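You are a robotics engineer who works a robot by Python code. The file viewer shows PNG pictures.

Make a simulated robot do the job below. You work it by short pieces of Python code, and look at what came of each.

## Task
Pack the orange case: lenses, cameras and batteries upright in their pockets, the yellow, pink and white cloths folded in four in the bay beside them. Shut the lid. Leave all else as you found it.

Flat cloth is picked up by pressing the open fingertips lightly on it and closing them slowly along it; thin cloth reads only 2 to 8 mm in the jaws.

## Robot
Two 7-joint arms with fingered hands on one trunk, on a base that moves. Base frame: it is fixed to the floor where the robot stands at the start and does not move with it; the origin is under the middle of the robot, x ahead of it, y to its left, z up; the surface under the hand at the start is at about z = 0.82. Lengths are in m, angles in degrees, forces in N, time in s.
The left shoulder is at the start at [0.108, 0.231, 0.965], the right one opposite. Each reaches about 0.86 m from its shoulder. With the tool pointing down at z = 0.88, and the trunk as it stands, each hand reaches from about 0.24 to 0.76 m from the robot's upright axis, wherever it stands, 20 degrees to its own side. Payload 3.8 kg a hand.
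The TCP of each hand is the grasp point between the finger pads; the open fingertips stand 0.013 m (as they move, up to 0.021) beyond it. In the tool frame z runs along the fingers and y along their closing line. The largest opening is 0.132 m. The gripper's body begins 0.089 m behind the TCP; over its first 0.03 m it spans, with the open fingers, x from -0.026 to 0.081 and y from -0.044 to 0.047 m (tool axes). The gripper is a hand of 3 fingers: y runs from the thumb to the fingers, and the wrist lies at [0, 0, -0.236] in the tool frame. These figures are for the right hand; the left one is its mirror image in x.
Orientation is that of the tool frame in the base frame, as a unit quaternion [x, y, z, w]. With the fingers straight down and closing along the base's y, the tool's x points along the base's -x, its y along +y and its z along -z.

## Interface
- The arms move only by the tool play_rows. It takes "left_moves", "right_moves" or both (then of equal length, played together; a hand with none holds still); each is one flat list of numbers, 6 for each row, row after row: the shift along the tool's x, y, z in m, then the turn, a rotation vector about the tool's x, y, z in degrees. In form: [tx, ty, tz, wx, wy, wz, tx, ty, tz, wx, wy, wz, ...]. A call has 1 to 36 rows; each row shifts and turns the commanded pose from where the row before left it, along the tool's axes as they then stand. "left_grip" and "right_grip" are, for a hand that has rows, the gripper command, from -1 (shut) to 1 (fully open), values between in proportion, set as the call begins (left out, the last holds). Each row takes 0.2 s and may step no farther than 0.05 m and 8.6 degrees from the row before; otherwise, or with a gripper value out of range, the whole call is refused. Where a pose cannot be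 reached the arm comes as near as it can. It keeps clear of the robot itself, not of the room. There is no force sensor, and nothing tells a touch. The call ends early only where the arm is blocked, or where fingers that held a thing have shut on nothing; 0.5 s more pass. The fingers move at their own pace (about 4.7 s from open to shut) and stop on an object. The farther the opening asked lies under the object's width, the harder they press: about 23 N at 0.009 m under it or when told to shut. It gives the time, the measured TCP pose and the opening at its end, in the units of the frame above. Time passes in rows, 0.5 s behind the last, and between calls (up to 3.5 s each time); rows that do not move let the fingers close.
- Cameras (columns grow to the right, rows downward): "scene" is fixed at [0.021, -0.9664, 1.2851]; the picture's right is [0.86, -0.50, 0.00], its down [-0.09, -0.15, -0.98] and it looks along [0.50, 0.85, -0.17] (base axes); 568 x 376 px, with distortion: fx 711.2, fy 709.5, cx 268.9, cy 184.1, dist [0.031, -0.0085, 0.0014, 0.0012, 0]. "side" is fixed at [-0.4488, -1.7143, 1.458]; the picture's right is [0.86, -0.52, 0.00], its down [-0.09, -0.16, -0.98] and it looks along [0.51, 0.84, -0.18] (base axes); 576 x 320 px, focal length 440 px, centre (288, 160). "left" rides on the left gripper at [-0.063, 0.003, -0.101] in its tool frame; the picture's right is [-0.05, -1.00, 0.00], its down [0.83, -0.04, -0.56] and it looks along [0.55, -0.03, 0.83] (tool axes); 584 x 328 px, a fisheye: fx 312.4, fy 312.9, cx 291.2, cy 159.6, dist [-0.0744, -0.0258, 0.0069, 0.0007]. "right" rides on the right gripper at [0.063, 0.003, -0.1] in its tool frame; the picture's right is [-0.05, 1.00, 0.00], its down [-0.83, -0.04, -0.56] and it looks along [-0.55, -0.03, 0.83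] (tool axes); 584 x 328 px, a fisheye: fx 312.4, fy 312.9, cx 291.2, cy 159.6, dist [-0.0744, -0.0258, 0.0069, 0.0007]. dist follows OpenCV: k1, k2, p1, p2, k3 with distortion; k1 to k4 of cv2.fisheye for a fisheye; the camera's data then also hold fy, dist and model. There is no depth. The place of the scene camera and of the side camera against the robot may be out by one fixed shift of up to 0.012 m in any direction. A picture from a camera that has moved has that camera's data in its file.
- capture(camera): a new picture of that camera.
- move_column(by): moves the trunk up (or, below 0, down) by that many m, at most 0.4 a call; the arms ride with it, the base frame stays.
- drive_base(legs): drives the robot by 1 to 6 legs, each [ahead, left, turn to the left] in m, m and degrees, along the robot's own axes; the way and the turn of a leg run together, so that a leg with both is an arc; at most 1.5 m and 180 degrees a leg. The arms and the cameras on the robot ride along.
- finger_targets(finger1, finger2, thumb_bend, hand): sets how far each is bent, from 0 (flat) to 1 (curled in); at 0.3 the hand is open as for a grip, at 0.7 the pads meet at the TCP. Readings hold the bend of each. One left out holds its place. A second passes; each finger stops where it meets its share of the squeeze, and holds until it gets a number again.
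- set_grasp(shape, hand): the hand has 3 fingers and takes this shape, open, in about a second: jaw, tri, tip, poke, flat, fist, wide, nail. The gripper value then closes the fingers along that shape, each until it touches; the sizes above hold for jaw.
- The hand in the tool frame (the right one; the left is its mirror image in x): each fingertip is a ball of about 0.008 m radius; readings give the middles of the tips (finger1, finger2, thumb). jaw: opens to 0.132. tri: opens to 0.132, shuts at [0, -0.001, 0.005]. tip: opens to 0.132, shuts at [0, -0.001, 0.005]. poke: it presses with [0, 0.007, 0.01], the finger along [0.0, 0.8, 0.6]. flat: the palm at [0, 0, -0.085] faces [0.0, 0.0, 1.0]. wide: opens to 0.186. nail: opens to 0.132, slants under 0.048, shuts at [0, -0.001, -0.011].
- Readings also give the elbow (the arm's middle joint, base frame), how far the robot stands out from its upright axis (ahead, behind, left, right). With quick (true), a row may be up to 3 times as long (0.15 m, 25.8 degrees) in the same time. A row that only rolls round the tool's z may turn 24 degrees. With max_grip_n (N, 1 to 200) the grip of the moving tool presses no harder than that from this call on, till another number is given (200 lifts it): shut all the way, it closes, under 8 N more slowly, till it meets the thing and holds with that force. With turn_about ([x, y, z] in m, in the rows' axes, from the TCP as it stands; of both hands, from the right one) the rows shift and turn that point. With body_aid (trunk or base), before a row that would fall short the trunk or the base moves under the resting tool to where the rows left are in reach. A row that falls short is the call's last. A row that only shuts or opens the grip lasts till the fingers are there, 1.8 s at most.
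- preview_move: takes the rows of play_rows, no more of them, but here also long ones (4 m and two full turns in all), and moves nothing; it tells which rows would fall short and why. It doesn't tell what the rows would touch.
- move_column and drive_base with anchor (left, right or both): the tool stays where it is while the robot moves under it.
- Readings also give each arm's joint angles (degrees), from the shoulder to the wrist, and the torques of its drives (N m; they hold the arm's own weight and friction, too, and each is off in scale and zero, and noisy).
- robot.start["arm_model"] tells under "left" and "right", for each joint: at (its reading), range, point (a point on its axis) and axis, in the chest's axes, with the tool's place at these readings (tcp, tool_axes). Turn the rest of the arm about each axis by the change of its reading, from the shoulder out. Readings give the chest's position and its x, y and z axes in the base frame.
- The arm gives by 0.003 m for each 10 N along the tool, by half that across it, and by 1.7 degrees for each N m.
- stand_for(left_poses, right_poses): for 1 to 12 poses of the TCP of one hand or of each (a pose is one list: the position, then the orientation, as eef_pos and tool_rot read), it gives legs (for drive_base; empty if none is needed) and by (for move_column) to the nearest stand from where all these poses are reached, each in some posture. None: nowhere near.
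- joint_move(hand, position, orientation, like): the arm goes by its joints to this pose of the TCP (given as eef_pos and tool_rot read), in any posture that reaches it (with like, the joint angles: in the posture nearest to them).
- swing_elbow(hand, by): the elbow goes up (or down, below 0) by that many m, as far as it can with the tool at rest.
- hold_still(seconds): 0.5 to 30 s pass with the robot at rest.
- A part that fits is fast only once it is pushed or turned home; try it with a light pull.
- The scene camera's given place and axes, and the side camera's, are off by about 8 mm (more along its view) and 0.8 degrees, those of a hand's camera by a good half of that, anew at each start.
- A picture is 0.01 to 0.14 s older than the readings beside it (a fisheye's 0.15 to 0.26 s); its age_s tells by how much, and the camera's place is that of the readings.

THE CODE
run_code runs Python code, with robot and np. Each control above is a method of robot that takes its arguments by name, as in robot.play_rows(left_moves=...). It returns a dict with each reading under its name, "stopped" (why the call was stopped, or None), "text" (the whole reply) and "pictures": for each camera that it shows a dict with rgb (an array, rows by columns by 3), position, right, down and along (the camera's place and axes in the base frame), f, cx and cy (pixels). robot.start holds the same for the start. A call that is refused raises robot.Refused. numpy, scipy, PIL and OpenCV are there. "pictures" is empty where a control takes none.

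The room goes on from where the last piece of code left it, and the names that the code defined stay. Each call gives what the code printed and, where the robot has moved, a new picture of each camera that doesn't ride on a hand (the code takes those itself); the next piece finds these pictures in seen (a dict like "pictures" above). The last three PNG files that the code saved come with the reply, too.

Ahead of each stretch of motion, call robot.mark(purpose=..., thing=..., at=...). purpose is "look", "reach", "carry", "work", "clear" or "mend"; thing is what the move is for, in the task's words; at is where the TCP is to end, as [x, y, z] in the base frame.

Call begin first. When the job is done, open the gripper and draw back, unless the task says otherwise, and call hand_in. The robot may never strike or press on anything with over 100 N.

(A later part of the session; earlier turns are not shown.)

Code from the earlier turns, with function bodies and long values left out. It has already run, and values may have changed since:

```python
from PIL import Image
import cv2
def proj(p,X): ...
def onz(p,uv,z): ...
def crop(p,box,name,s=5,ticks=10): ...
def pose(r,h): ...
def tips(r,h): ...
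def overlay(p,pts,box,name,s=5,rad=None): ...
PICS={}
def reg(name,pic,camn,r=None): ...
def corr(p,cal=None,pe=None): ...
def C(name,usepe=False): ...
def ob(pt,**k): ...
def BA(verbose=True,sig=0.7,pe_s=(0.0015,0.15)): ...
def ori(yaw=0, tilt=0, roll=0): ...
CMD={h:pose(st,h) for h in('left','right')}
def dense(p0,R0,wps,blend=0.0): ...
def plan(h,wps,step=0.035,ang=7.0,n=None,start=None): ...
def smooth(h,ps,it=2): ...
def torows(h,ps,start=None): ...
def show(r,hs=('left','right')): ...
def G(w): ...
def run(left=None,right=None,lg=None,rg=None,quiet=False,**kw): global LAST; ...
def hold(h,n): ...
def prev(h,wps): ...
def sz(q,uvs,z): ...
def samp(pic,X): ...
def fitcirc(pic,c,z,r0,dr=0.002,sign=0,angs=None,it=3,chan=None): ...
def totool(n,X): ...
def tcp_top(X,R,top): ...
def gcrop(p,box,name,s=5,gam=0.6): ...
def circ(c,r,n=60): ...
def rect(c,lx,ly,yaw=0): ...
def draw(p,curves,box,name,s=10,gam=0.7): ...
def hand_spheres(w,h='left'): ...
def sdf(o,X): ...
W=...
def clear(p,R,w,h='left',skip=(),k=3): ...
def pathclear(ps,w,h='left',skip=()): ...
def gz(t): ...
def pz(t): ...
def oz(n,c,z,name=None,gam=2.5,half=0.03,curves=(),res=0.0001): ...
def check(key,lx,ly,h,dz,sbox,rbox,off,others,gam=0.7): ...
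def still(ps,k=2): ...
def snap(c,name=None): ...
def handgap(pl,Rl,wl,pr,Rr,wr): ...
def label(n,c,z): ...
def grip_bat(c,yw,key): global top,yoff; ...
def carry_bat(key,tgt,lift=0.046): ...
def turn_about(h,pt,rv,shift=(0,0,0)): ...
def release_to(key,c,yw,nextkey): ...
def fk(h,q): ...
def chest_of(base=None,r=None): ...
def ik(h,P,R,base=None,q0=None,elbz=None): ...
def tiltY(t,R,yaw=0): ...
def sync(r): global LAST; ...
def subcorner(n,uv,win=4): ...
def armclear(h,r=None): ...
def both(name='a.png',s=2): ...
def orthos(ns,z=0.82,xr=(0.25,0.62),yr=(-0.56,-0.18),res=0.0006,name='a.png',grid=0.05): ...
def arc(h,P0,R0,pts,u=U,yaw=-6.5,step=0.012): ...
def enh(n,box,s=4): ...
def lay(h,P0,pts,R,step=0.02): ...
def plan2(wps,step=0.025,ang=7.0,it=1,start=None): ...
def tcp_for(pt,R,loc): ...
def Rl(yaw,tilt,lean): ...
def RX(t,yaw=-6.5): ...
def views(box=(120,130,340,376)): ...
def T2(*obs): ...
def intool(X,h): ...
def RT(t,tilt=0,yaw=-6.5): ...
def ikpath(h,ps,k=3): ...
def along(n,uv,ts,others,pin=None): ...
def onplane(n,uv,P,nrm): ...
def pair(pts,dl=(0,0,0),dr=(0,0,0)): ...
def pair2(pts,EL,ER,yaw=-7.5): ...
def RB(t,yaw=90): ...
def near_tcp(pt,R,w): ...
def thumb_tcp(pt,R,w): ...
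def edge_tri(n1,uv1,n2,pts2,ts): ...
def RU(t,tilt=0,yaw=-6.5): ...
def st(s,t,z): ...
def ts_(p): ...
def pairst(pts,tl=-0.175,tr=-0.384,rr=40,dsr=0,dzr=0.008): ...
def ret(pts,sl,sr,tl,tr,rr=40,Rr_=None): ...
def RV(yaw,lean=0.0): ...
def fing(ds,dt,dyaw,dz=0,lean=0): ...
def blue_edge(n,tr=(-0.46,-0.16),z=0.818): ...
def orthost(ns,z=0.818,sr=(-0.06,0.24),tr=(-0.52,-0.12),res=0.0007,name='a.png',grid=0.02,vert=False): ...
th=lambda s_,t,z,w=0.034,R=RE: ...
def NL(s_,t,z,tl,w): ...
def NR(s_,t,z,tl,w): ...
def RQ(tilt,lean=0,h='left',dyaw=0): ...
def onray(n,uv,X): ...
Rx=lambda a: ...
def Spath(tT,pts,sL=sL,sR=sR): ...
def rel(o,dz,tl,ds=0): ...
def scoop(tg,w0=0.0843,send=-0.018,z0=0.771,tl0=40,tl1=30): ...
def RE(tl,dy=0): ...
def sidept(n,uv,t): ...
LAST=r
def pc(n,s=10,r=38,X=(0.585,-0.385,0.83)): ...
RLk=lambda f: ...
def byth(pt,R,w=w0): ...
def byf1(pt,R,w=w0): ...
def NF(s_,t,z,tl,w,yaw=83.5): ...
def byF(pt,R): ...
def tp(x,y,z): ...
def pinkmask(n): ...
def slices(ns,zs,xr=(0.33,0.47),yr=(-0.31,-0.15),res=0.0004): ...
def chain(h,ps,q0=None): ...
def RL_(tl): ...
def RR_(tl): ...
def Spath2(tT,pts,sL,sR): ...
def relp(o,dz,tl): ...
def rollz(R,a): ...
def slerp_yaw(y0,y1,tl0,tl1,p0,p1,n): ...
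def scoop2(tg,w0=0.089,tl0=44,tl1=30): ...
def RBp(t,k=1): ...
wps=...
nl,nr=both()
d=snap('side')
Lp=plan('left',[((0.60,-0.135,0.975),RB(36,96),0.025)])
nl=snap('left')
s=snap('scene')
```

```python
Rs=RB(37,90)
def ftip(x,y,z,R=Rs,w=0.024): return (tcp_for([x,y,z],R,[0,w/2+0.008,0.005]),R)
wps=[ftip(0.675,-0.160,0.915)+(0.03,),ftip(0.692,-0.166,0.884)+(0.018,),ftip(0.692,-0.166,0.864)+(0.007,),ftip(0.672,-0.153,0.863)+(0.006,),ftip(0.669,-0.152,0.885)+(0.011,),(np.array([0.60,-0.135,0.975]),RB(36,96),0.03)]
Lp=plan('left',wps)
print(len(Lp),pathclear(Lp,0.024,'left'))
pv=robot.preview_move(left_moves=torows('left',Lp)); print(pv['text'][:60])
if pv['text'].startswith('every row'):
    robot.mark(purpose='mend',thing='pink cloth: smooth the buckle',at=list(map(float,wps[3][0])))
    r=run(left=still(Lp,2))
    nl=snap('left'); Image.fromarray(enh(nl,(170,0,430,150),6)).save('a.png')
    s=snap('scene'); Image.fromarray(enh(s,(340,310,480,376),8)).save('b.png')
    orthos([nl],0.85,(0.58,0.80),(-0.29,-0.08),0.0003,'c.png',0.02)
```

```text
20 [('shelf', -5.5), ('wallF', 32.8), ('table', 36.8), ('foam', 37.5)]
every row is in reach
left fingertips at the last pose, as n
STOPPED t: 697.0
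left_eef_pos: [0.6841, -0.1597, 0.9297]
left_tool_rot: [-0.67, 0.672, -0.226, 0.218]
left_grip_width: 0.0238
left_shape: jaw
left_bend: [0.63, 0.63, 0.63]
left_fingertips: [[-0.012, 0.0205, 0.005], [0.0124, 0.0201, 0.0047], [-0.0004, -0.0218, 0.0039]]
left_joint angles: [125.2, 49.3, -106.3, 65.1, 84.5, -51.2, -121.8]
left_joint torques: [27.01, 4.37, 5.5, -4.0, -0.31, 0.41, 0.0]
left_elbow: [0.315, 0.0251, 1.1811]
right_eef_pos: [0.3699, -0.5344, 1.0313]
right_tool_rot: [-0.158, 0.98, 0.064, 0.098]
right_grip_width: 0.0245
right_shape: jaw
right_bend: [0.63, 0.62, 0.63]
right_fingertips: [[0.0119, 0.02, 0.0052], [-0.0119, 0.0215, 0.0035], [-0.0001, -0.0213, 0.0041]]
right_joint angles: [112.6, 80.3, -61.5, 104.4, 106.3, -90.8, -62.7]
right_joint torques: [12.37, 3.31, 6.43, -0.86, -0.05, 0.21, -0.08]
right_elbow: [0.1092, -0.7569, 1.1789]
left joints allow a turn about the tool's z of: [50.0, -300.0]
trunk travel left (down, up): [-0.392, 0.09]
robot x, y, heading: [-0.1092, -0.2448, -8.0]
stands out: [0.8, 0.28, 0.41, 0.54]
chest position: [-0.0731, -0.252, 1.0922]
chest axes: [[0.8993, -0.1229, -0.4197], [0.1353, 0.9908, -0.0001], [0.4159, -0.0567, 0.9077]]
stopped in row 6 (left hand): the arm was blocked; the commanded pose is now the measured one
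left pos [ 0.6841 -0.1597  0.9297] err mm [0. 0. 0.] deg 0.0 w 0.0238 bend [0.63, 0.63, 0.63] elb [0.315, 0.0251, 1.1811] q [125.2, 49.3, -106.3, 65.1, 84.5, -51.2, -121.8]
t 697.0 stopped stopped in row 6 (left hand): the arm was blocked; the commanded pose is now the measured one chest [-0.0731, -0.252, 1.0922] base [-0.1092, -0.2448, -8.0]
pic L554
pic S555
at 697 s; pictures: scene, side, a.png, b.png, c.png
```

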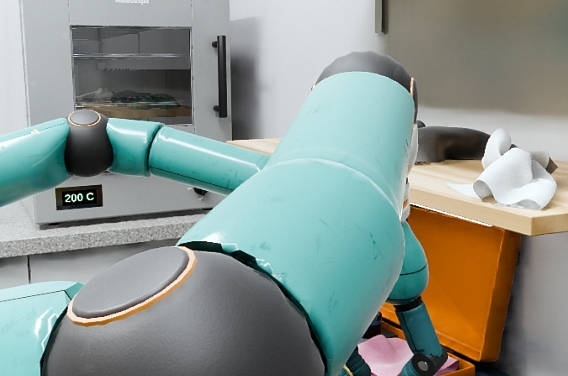

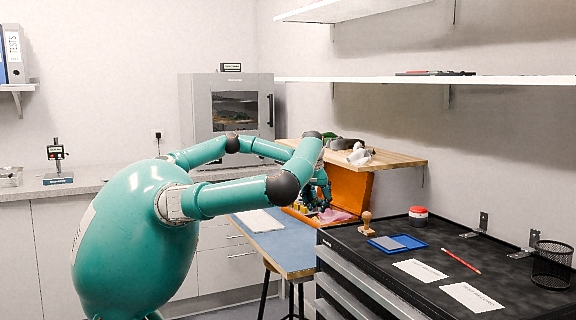

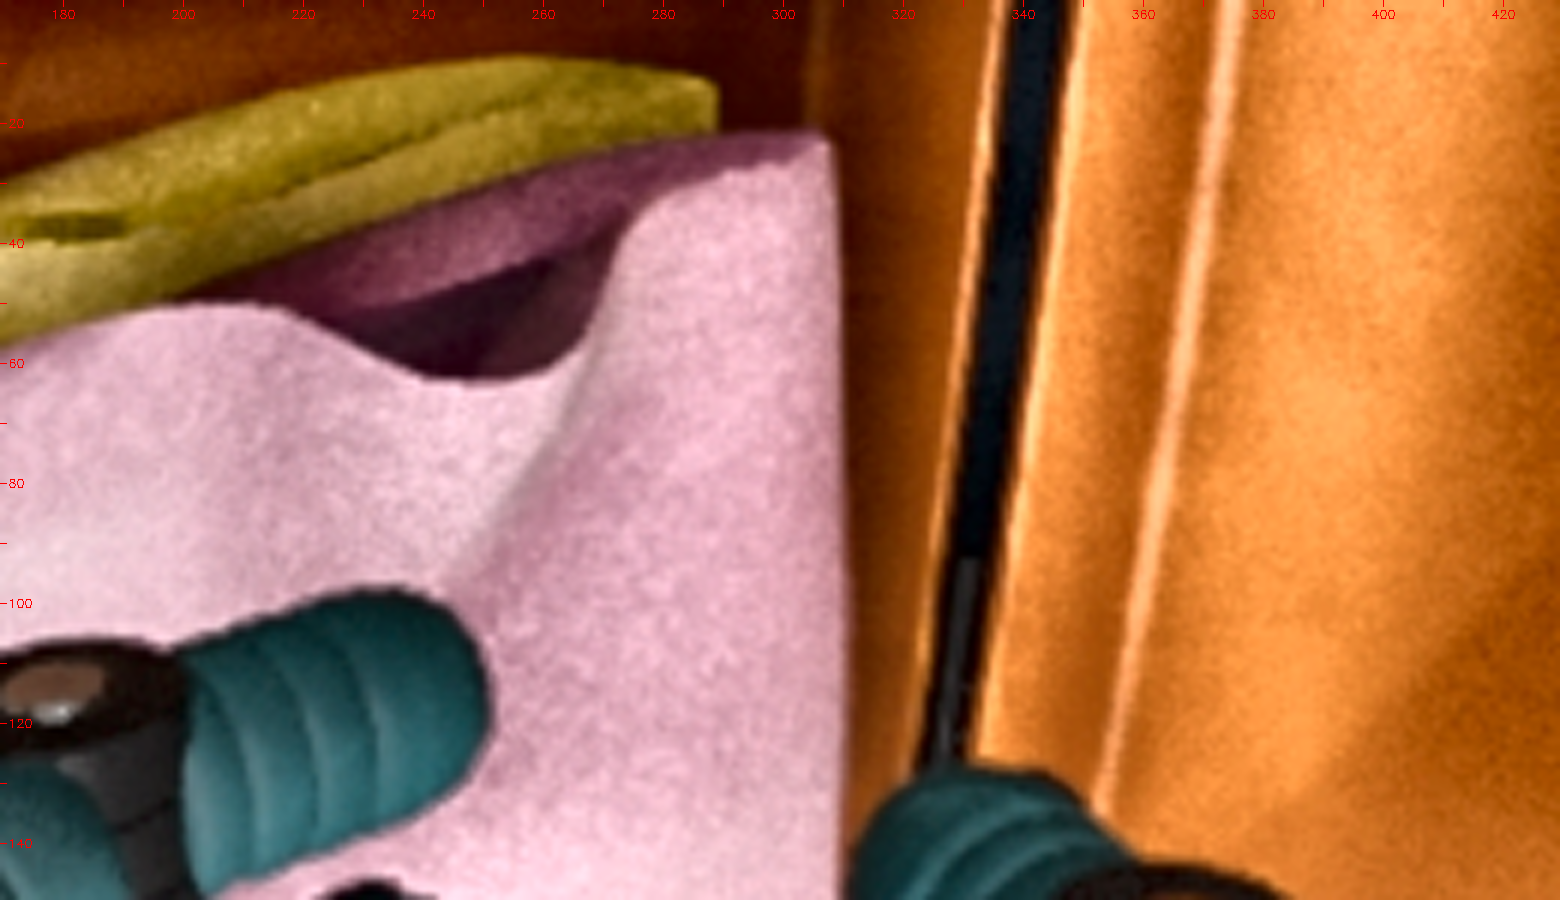

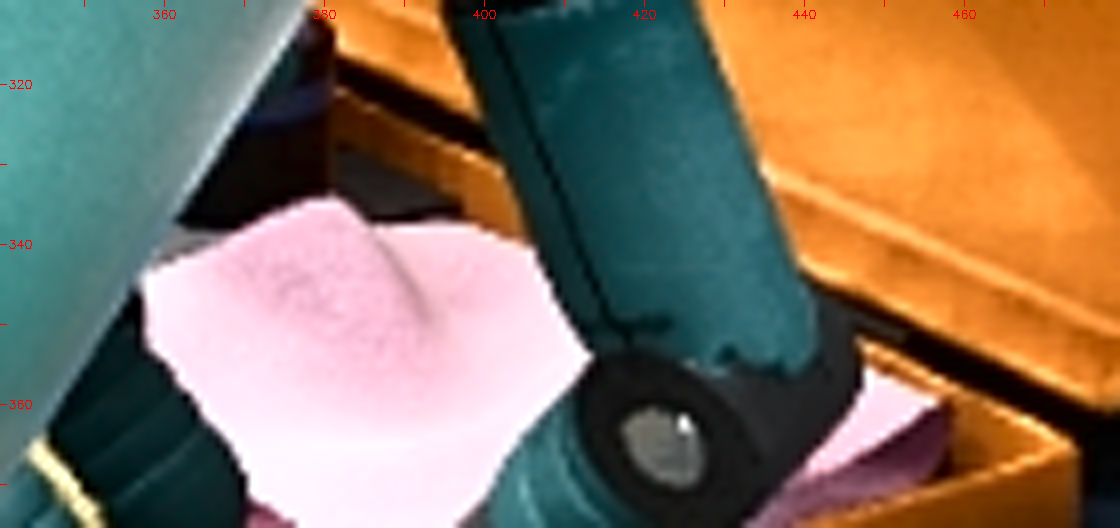

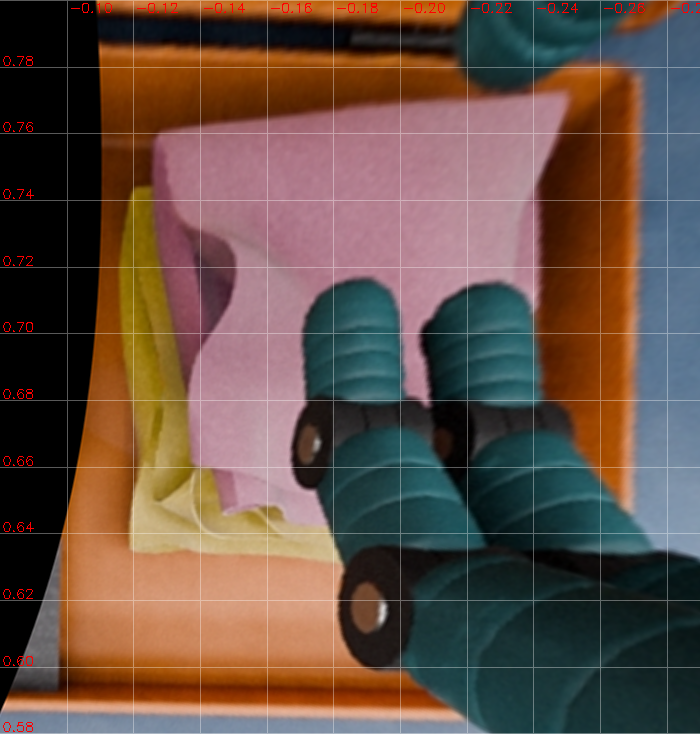

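```python
_run0=run
def run(left=None,right=None,lg=None,rg=None,quiet=False,minc=8,skip=('table',),**kw):
    for h,ps,g in (('left',left,lg),('right',right,rg)):
        if ps is None: continue
        w_=max(LAST[h+'_grip_width'],0 if g is None else (g+1)/2*0.132)
        c=pathclear(ps,w_,h,skip)
        assert c[0][1]>=minc,('too close',h,c)
    return _run0(left,right,lg,rg,quiet,**kw)
print(clear(*CMD['left'],0.024,'left'),armclear('left'))
print(W['shelf'])
Rs=RB(43,90)
def ftip(x,y,z,R=None,w=0.024):
    R=Rs if R is None else R
    return (tcp_for([x,y,z],R,[0,w/2+0.008,0.005]),R)
wps=[(CMD['left'][0]+[-0.002,0,-0.012],RB(41,90),0.013),ftip(0.692,-0.166,0.884)+(0.014,),ftip(0.692,-0.166,0.864)+(0.007,),ftip(0.672,-0.153,0.863)+(0.006,),ftip(0.668,-0.152,0.885)+(0.011,),(np.array([0.64,-0.145,0.93]),RB(42,92),0.03),(np.array([0.598,-0.135,0.972]),RB(38,96),0.03)]
Lp=plan('left',wps)
print([clear(p,R,0.024,'left')[0] for p,R in Lp])
a=PICS['S553']['rgb'].astype(float);b=PICS['S555']['rgb'].astype(float)
Image.fromarray(np.vstack([crop(PICS[k],(410,110,568,240),None,5) for k in ('S553','S555')])).save('a.png')
```

```text
[('shelf', -3.0), ('items', 57.7), ('wallF', 74.7)] {'shelf': -0.004}
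{'c': (0.737, -0.195), 's': (0.32, 0.77), 'yaw': -6.5, 'z': (1.128, 1.153)}
[('shelf', 21.8), ('shelf', 22.3), ('shelf', 25.6), ('shelf', 31.2), ('shelf', 37.0), ('table', 37.8), ('table', 37.6), ('wallF', 35.2), ('wallF', 31.0), ('wallF', 27.1), ('wallF', 31.7), ('wallF', 37.1), ('items', 39.8), ('items', 41.5), ('items', 46.4), ('shelf', 48.5), ('shelf', 41.0), ('shelf', 37.3)]
at 697 s; pictures: a.png
```

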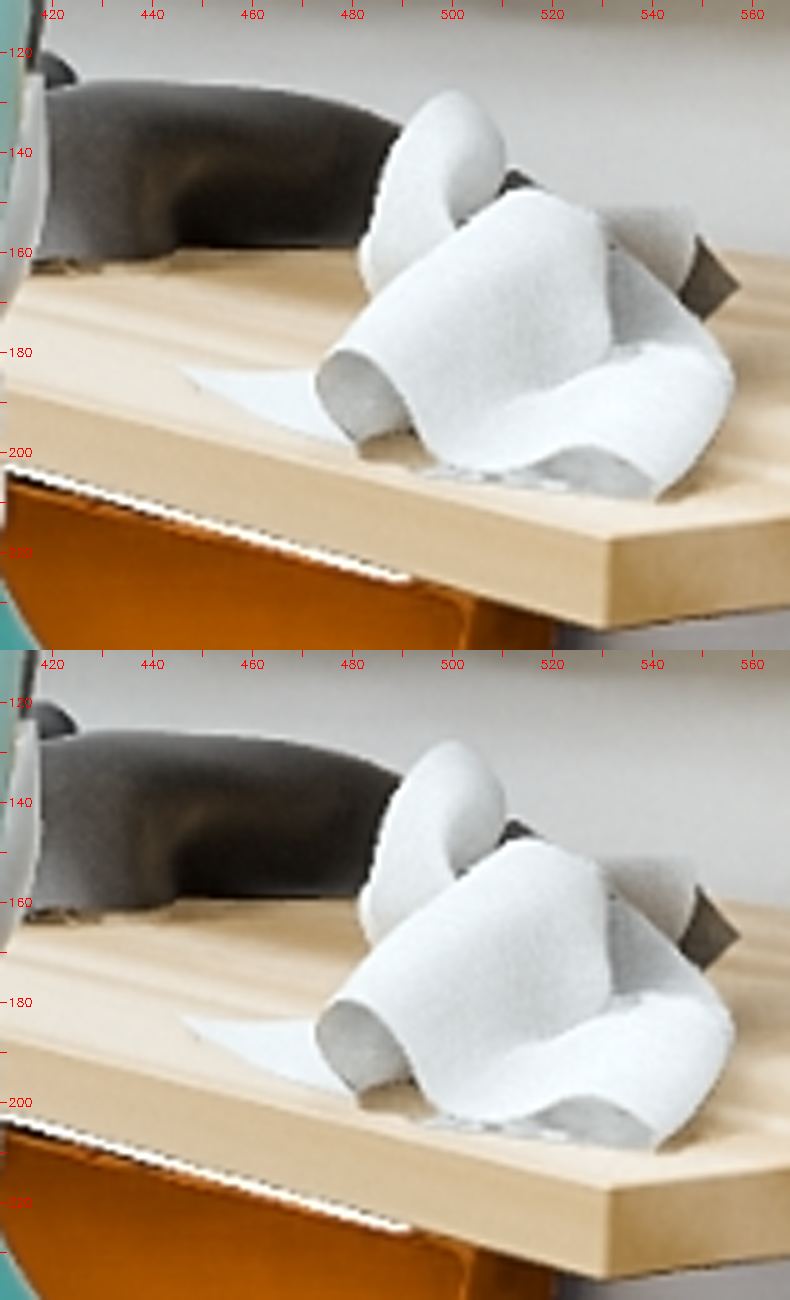

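```python
robot.mark(purpose='mend',thing='pink cloth: smooth the buckle',at=list(map(float,wps[3][0])))
r=run(left=still(Lp,2))
nl=snap('left'); Image.fromarray(enh(nl,(160,0,420,150),6)).save('a.png')
s=snap('scene'); Image.fromarray(enh(s,(340,310,480,376),8)).save('b.png')
orthos([nl],0.85,(0.58,0.80),(-0.29,-0.08),0.0003,'c.png',0.02)
```

```text
left pos [ 0.5976 -0.1352  0.9718] err mm [-0.4 -0.2 -0.2] deg 0.3 w 0.0238 bend [0.63, 0.63, 0.63] elb [0.2751, 0.0971, 1.2329] q [134.9, 64.6, -109.2, 94.8, 76.1, -56.4, -99.8]
t 701.2 stopped None chest [-0.0725, -0.2521, 1.0922] base [-0.1091, -0.2449, -8.0]
pic L556
pic S557
at 701 s; pictures: scene, side, a.png, b.png, c.png
```

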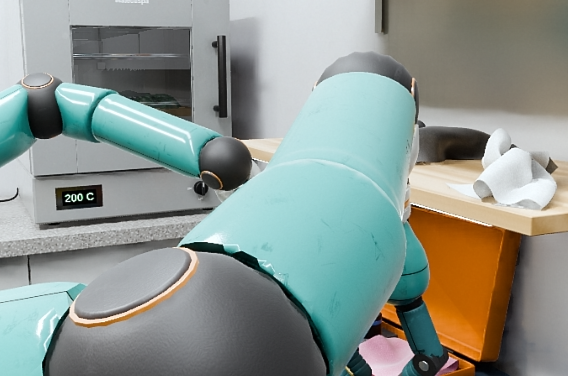

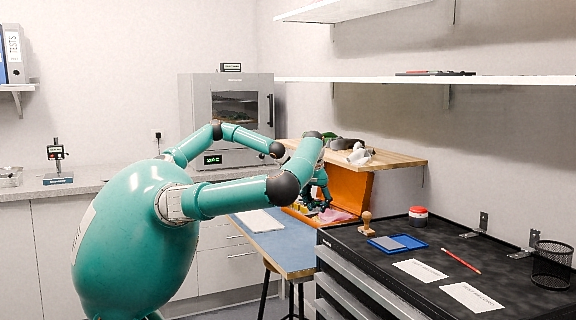

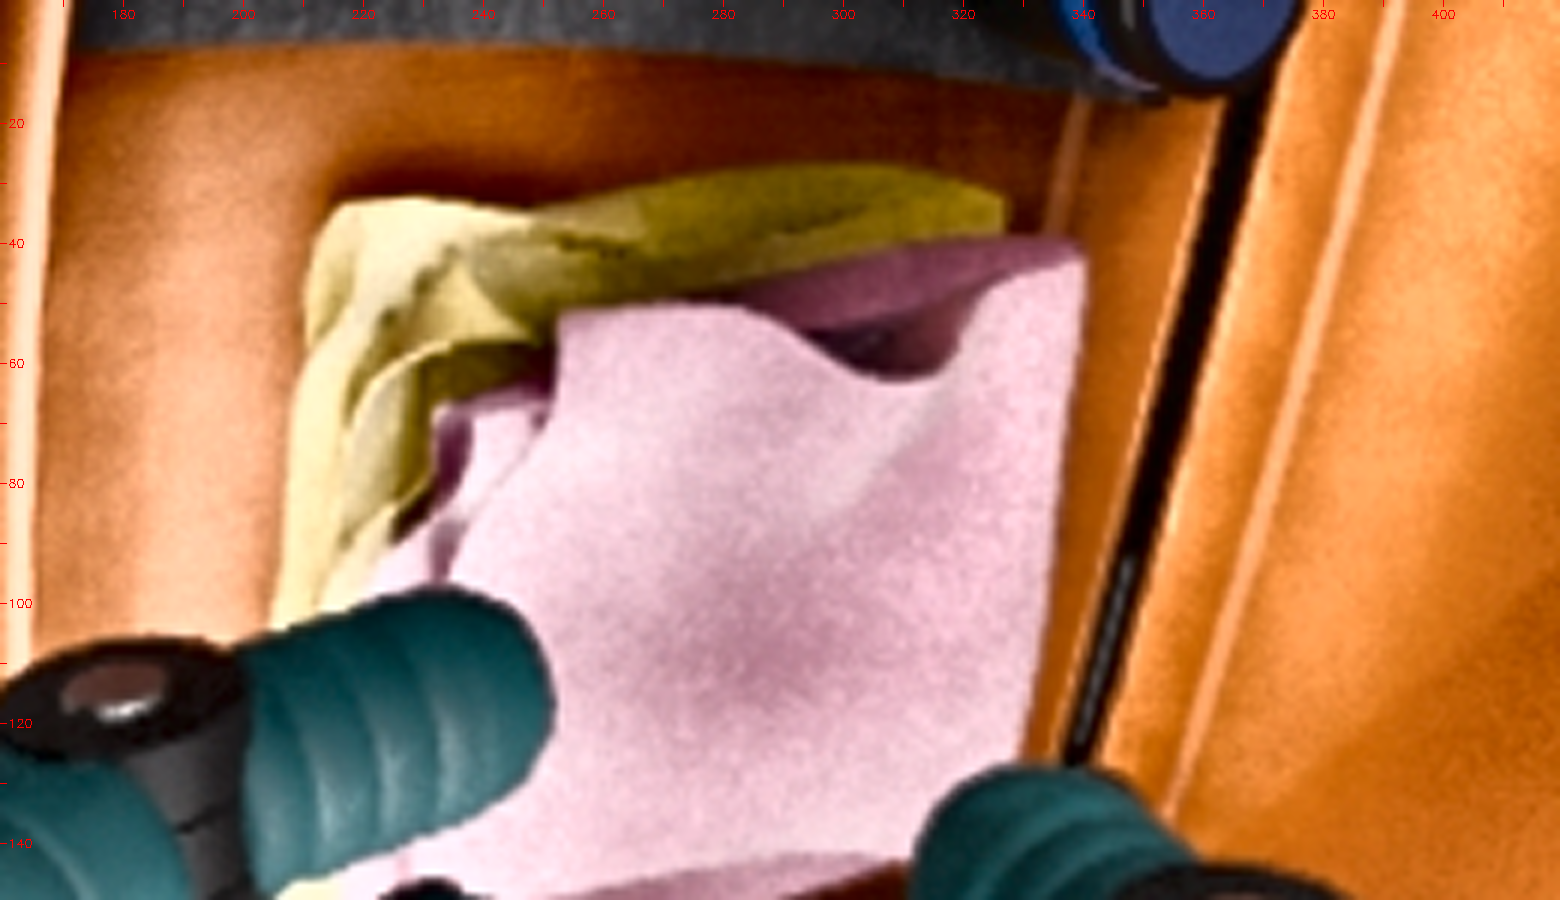

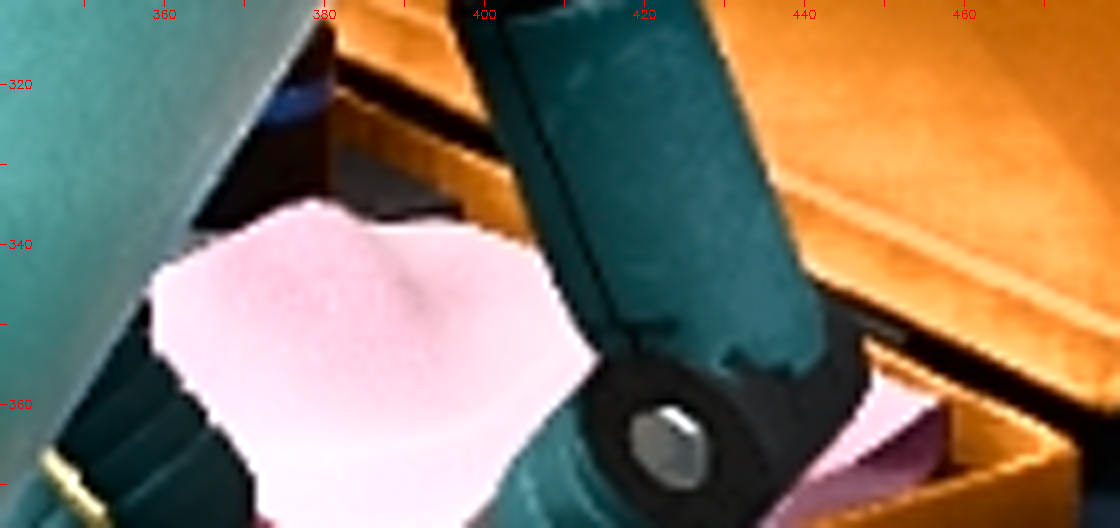

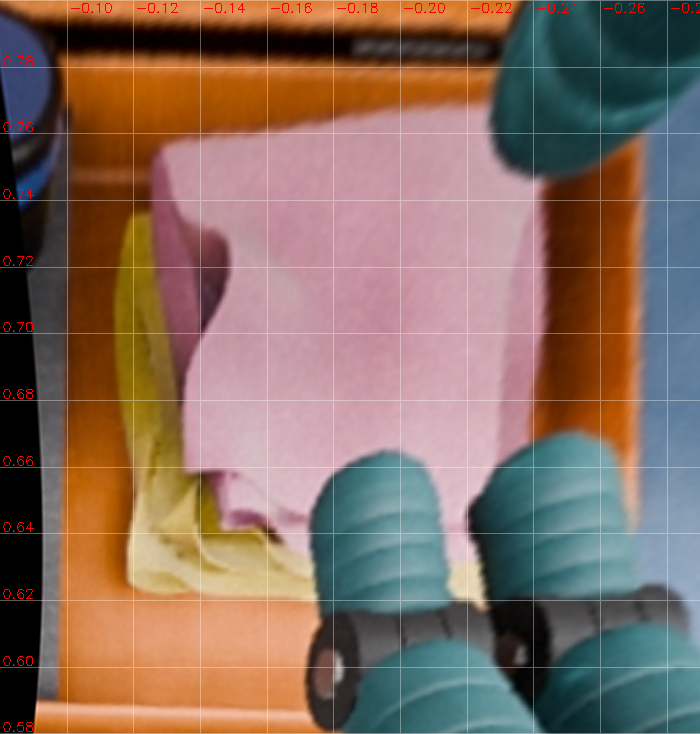

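```python
Rs=RB(40,90)
wps=[(np.array([0.64,-0.145,0.925]),RB(43,92),0.03),ftip(0.686,-0.153,0.884,RB(43,90))+(0.025,),ftip(0.685,-0.153,0.853)+(0.008,),ftip(0.668,-0.150,0.853)+(0.0045,),ftip(0.667,-0.150,0.882,RB(42,90))+(0.010,),(np.array([0.64,-0.143,0.93]),RB(42,92),0.03),(np.array([0.598,-0.135,0.972]),RB(38,96),0.03)]
Lp=plan('left',wps)
print(len(Lp),pathclear(Lp,0.024,'left'))
robot.mark(purpose='mend',thing='pink cloth: smooth the buckle',at=list(map(float,wps[3][0])))
r=run(left=still(Lp,2),minc=15)
nl=snap('left'); Image.fromarray(enh(nl,(160,0,420,150),6)).save('a.png')
s=snap('scene'); Image.fromarray(enh(s,(340,310,480,376),8)).save('b.png')
orthos([nl],0.85,(0.58,0.80),(-0.29,-0.08),0.0003,'c.png',0.02)
```

```text
21 [('wallF', 20.1), ('table', 26.8), ('shelf', 30.1), ('foam', 31.3)]
left pos [ 0.5981 -0.1352  0.9722] err mm [ 0.1 -0.2  0.2] deg 0.2 w 0.0235 bend [0.63, 0.63, 0.63] elb [0.275, 0.099, 1.23] q [134.4, 64.8, -108.4, 94.9, 75.5, -56.7, -99.8]
t 706.0 stopped None chest [-0.0726, -0.2521, 1.0919] base [-0.1091, -0.2449, -8.0]
pic L558
pic S559
at 706 s; pictures: scene, side, a.png, b.png, c.png
```

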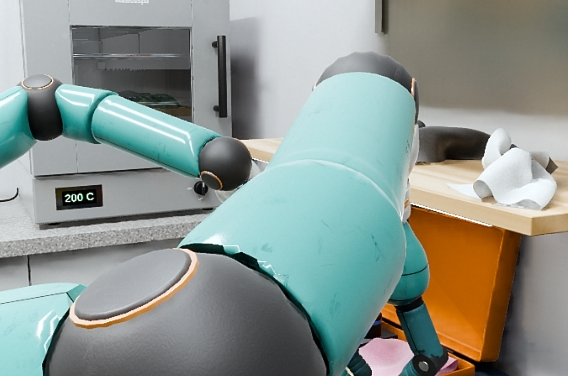

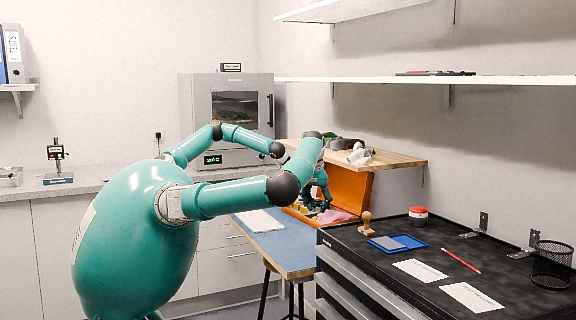

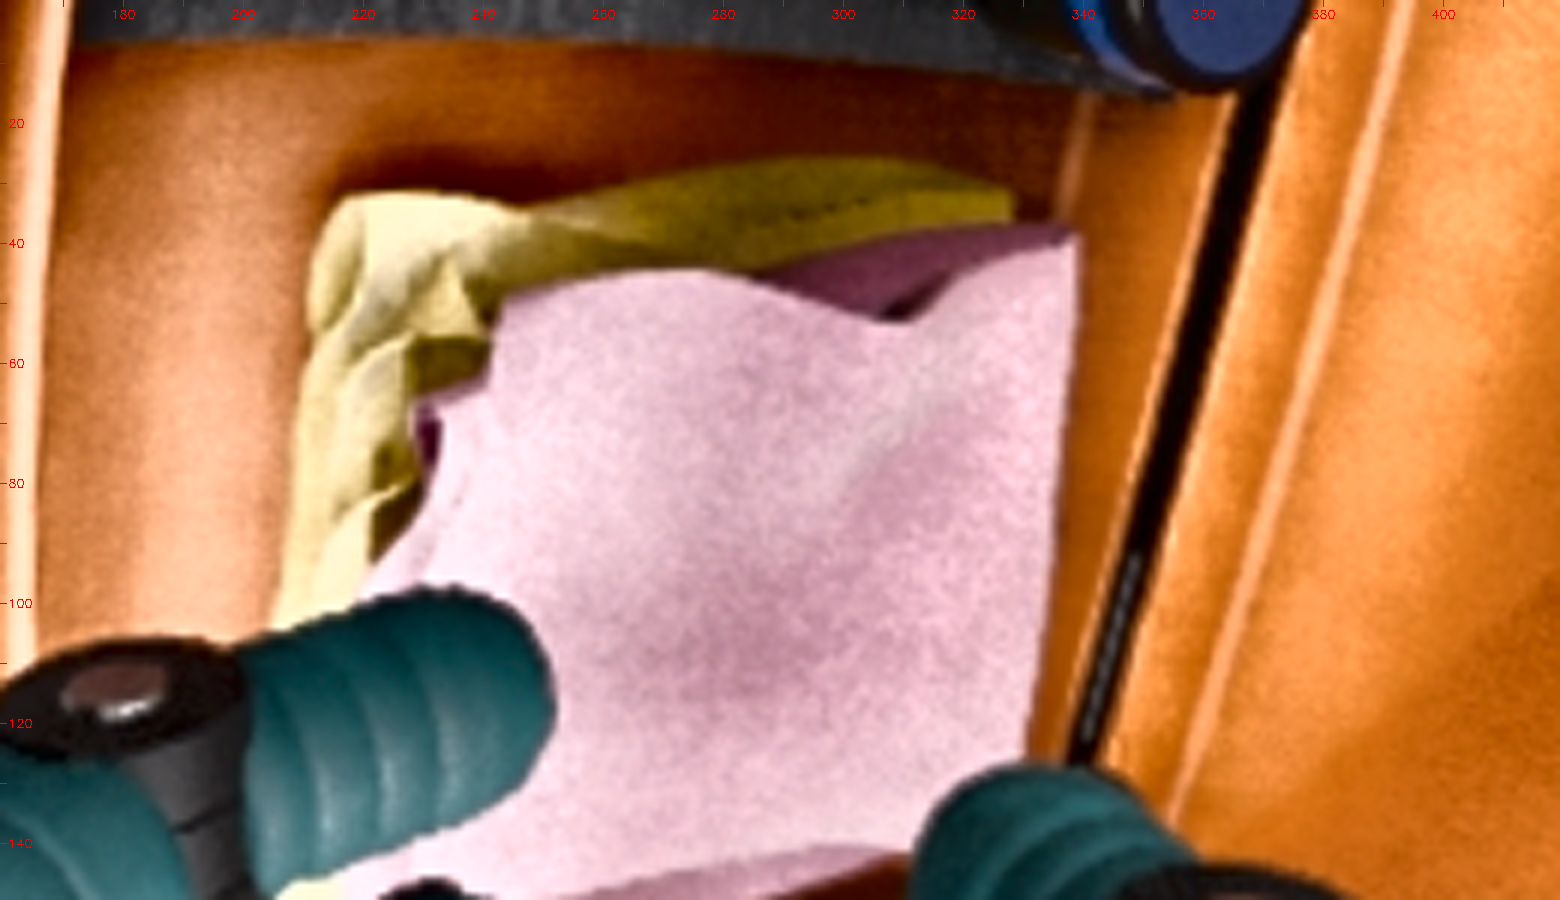

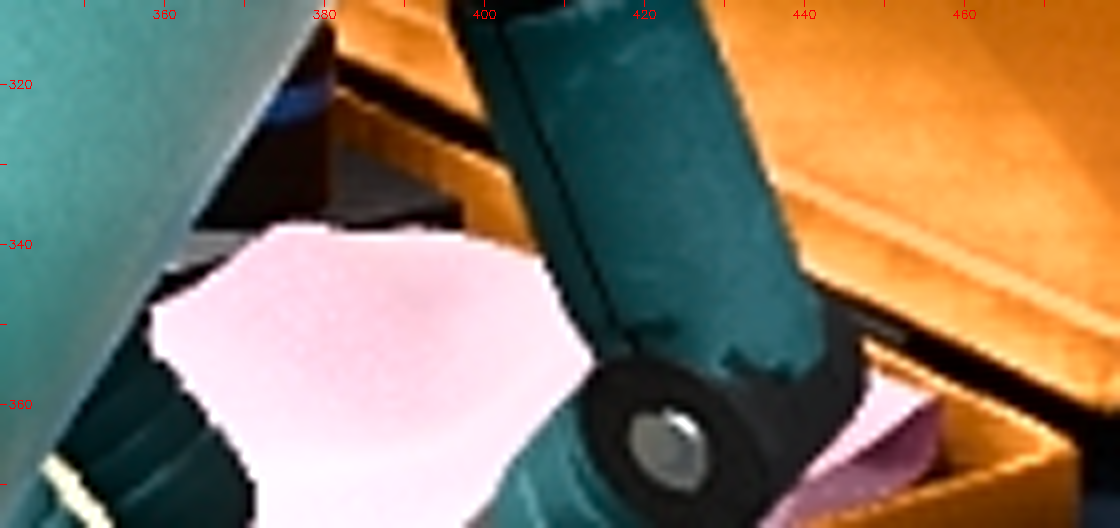

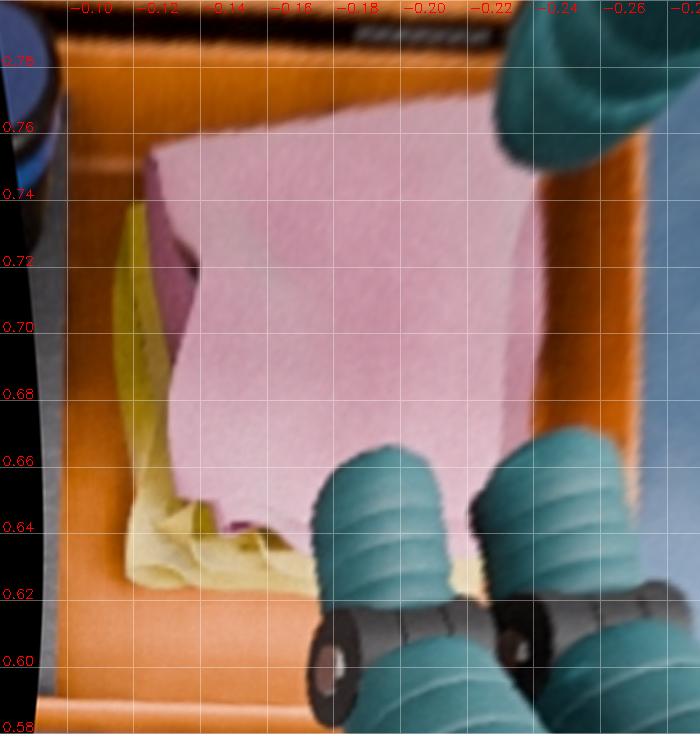

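```python
wc=np.array([0.62,-0.465,1.165])
cands=[]
for k,p in PICS.items():
    if k[0] in 'LR' and k[1:].isdigit():
        try:
            c=C(k); o=np.array(c['position']); v=wc-o; dist=np.linalg.norm(v)
            if v@np.array(c['along'])>0.3*dist and o[2]>1.18:
                uv=np.ravel(proj(c,wc))
                if 0<uv[0]<584 and 0<uv[1]<328: cands.append((round(dist,3),k,uv.round(0).tolist(),o.round(3).tolist()))
        except Exception as e: pass
cands.sort(); 
for c in cands[:25]: print(c)
def cut(k,uv,h=70,s=4):
    x0=int(np.clip(uv[0]-h,0,584-2*h));y0=int(np.clip(uv[1]-h,0,328-2*h)); im=enh(k,(x0,y0,x0+2*h,y0+2*h),s); cv2.putText(im,k,(40,im.shape[0]-10),0,0.8,(255,0,0),2); return im
sel=cands[:6]
ims=[cut(c[1],c[2]) for c in sel]
Image.fromarray(np.vstack([np.hstack(ims[:3]),np.hstack(ims[3:6])])).save('a.png')
Image.fromarray(enh('S559',(430,115,568,240),8)).save('b.png')
```

```text
(np.float64(0.23), 'R446', [12.0, 80.0], [0.417, -0.468, 1.272])
(np.float64(0.23), 'R449', [12.0, 80.0], [0.417, -0.468, 1.272])
(np.float64(0.249), 'R284', [22.0, 87.0], [0.396, -0.444, 1.273])
(np.float64(0.249), 'R287', [22.0, 87.0], [0.396, -0.444, 1.273])
(np.float64(0.264), 'R192', [150.0, 211.0], [0.4, -0.402, 1.295])
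(np.float64(0.264), 'R195', [150.0, 212.0], [0.399, -0.402, 1.295])
(np.float64(0.264), 'R198', [150.0, 212.0], [0.399, -0.402, 1.295])
(np.float64(0.264), 'R201', [150.0, 212.0], [0.399, -0.402, 1.295])
(np.float64(0.264), 'R204', [149.0, 212.0], [0.399, -0.402, 1.295])
(np.float64(0.267), 'R290', [234.0, 306.0], [0.377, -0.424, 1.267])
(np.float64(0.267), 'R297', [234.0, 306.0], [0.377, -0.424, 1.267])
(np.float64(0.267), 'R300', [234.0, 306.0], [0.377, -0.424, 1.267])
(np.float64(0.273), 'R211', [112.0, 168.0], [0.386, -0.423, 1.299])
(np.float64(0.273), 'R214', [113.0, 168.0], [0.386, -0.423, 1.3])
(np.float64(0.278), 'R217', [47.0, 170.0], [0.365, -0.471, 1.276])
(np.float64(0.278), 'R440', [188.0, 294.0], [0.365, -0.423, 1.266])
(np.float64(0.278), 'R444', [188.0, 294.0], [0.365, -0.423, 1.266])
(np.float64(0.279), 'R462', [138.0, 274.0], [0.36, -0.469, 1.268])
(np.float64(0.28), 'R453', [138.0, 274.0], [0.36, -0.469, 1.268])
(np.float64(0.28), 'R456', [138.0, 274.0], [0.36, -0.469, 1.268])
(np.float64(0.28), 'R459', [138.0, 274.0], [0.36, -0.469, 1.268])
(np.float64(0.281), 'R189', [105.0, 83.0], [0.393, -0.368, 1.3])
(np.float64(0.391), 'L464', [384.0, 254.0], [0.355, -0.18, 1.205])
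(np.float64(0.398), 'L219', [530.0, 323.0], [0.359, -0.168, 1.208])
(np.float64(0.398), 'L353', [16.0, 188.0], [0.318, -0.237, 1.29])
at 706 s; pictures: a.png, b.png
```

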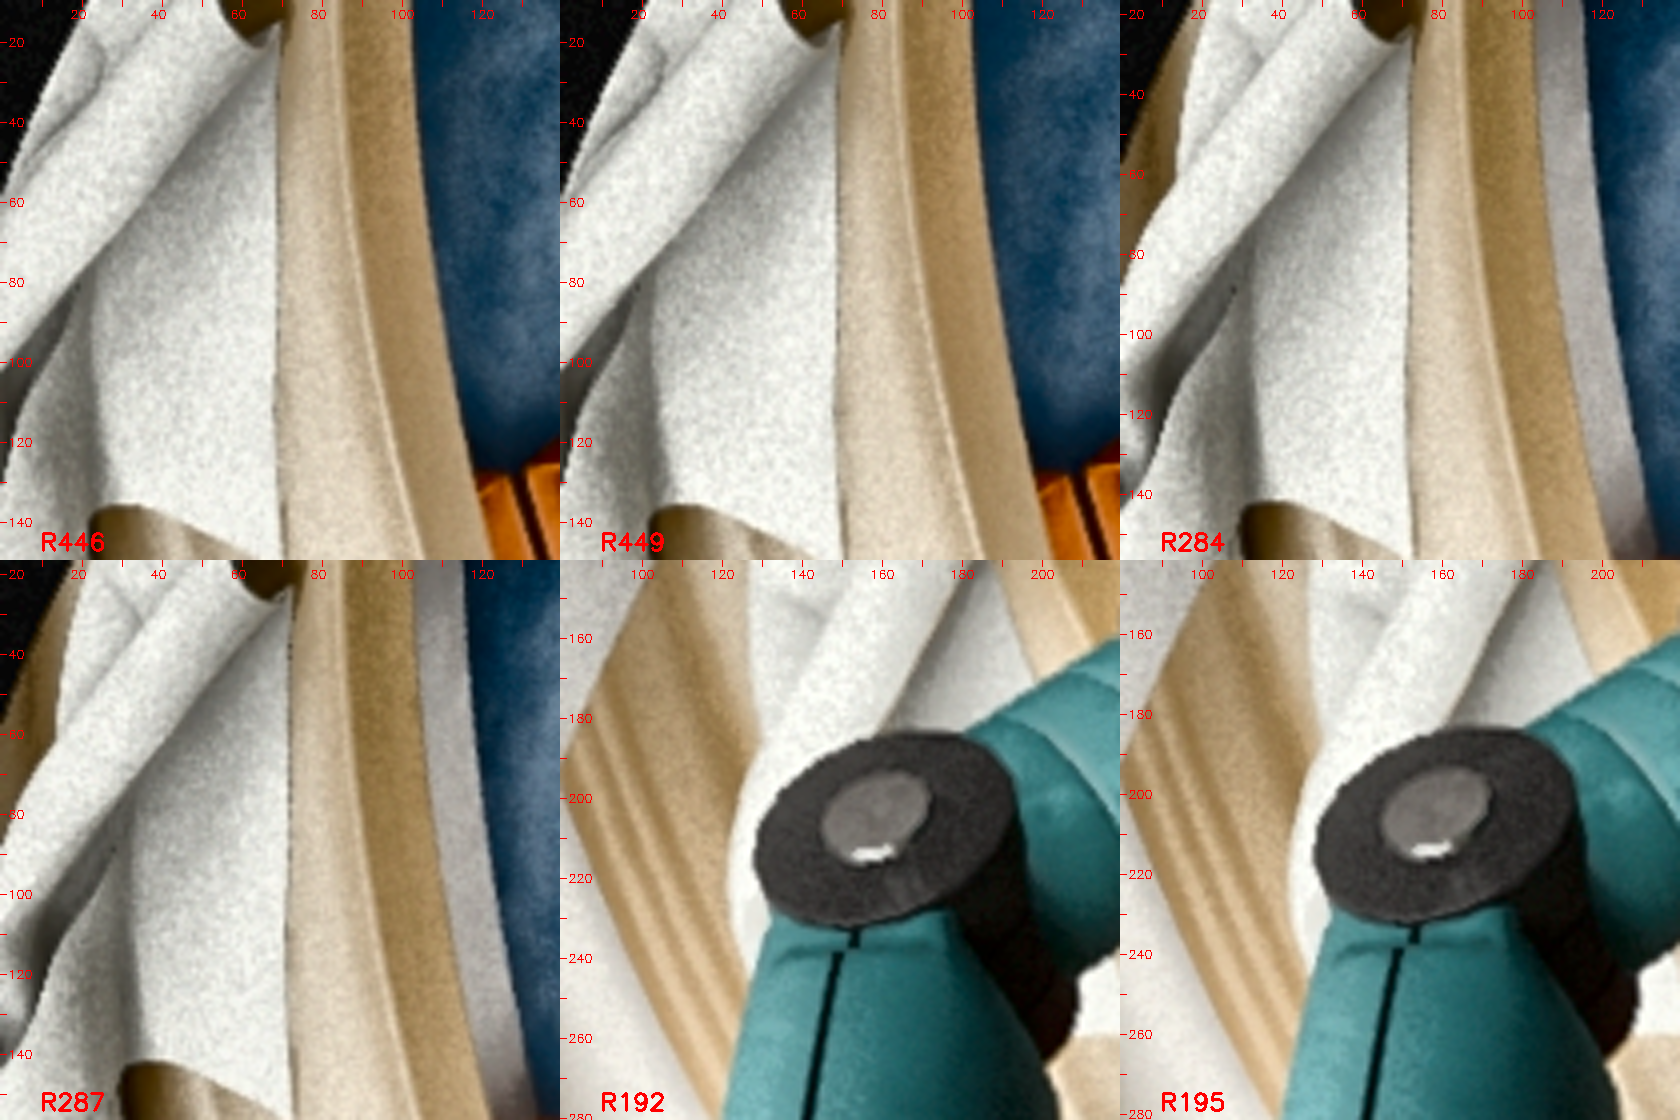

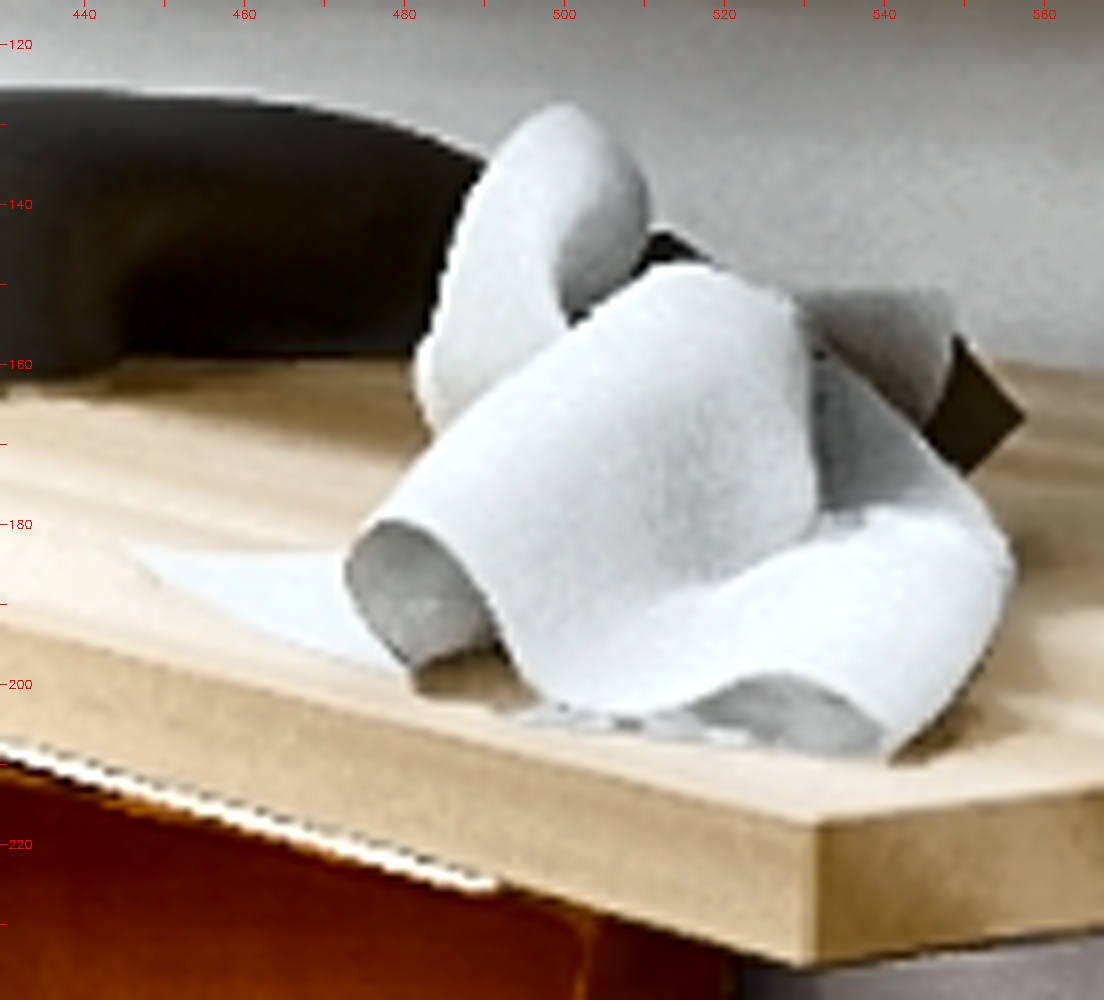

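```python
orthost(['R284','R189','R211','R217'],1.153,(0.24,0.44),(-0.58,-0.28),0.0005,'a.png',0.02)
im=np.array(Image.open('a.png')); w_=im.shape[1]//4
Image.fromarray(np.vstack([im[:,:2*w_],im[:,2*w_:]])).save('a.png')
orthost(['R290','R440','R453','S559'],1.153,(0.24,0.44),(-0.58,-0.28),0.0005,'b.png',0.02)
im=np.array(Image.open('b.png'))
Image.fromarray(np.vstack([im[:,:2*w_],im[:,2*w_:]])).save('b.png')
Image.fromarray(np.vstack([np.hstack([enh('R189',(20,0,220,200),4),enh('R217',(0,60,200,260),4)]),np.hstack([enh('R290',(120,128,320,328),4),enh('R453',(30,128,230,328),4)])])).save('c.png')
for uv in [(446,183),(481,200),(497,203),(492,204),(522,207),(541,209),(531,217),(430,195)]: print(uv,ts_(onz(C('S559'),[uv],1.153)[0]))
```

```text
(446, 183) [ 0.3105 -0.3116  1.153 ]
(481, 200) [ 0.2749 -0.4096  1.153 ]
(497, 203) [ 0.2778 -0.4286  1.153 ]
(492, 204) [ 0.2702 -0.4303  1.153 ]
(522, 207) [ 0.2845 -0.454   1.153 ]
(541, 209) [ 0.2929 -0.4688  1.153 ]
(531, 217) [ 0.2589 -0.4911  1.153 ]
(430, 195) [ 0.248  -0.3647  1.153 ]
at 706 s; pictures: a.png, b.png, c.png
```

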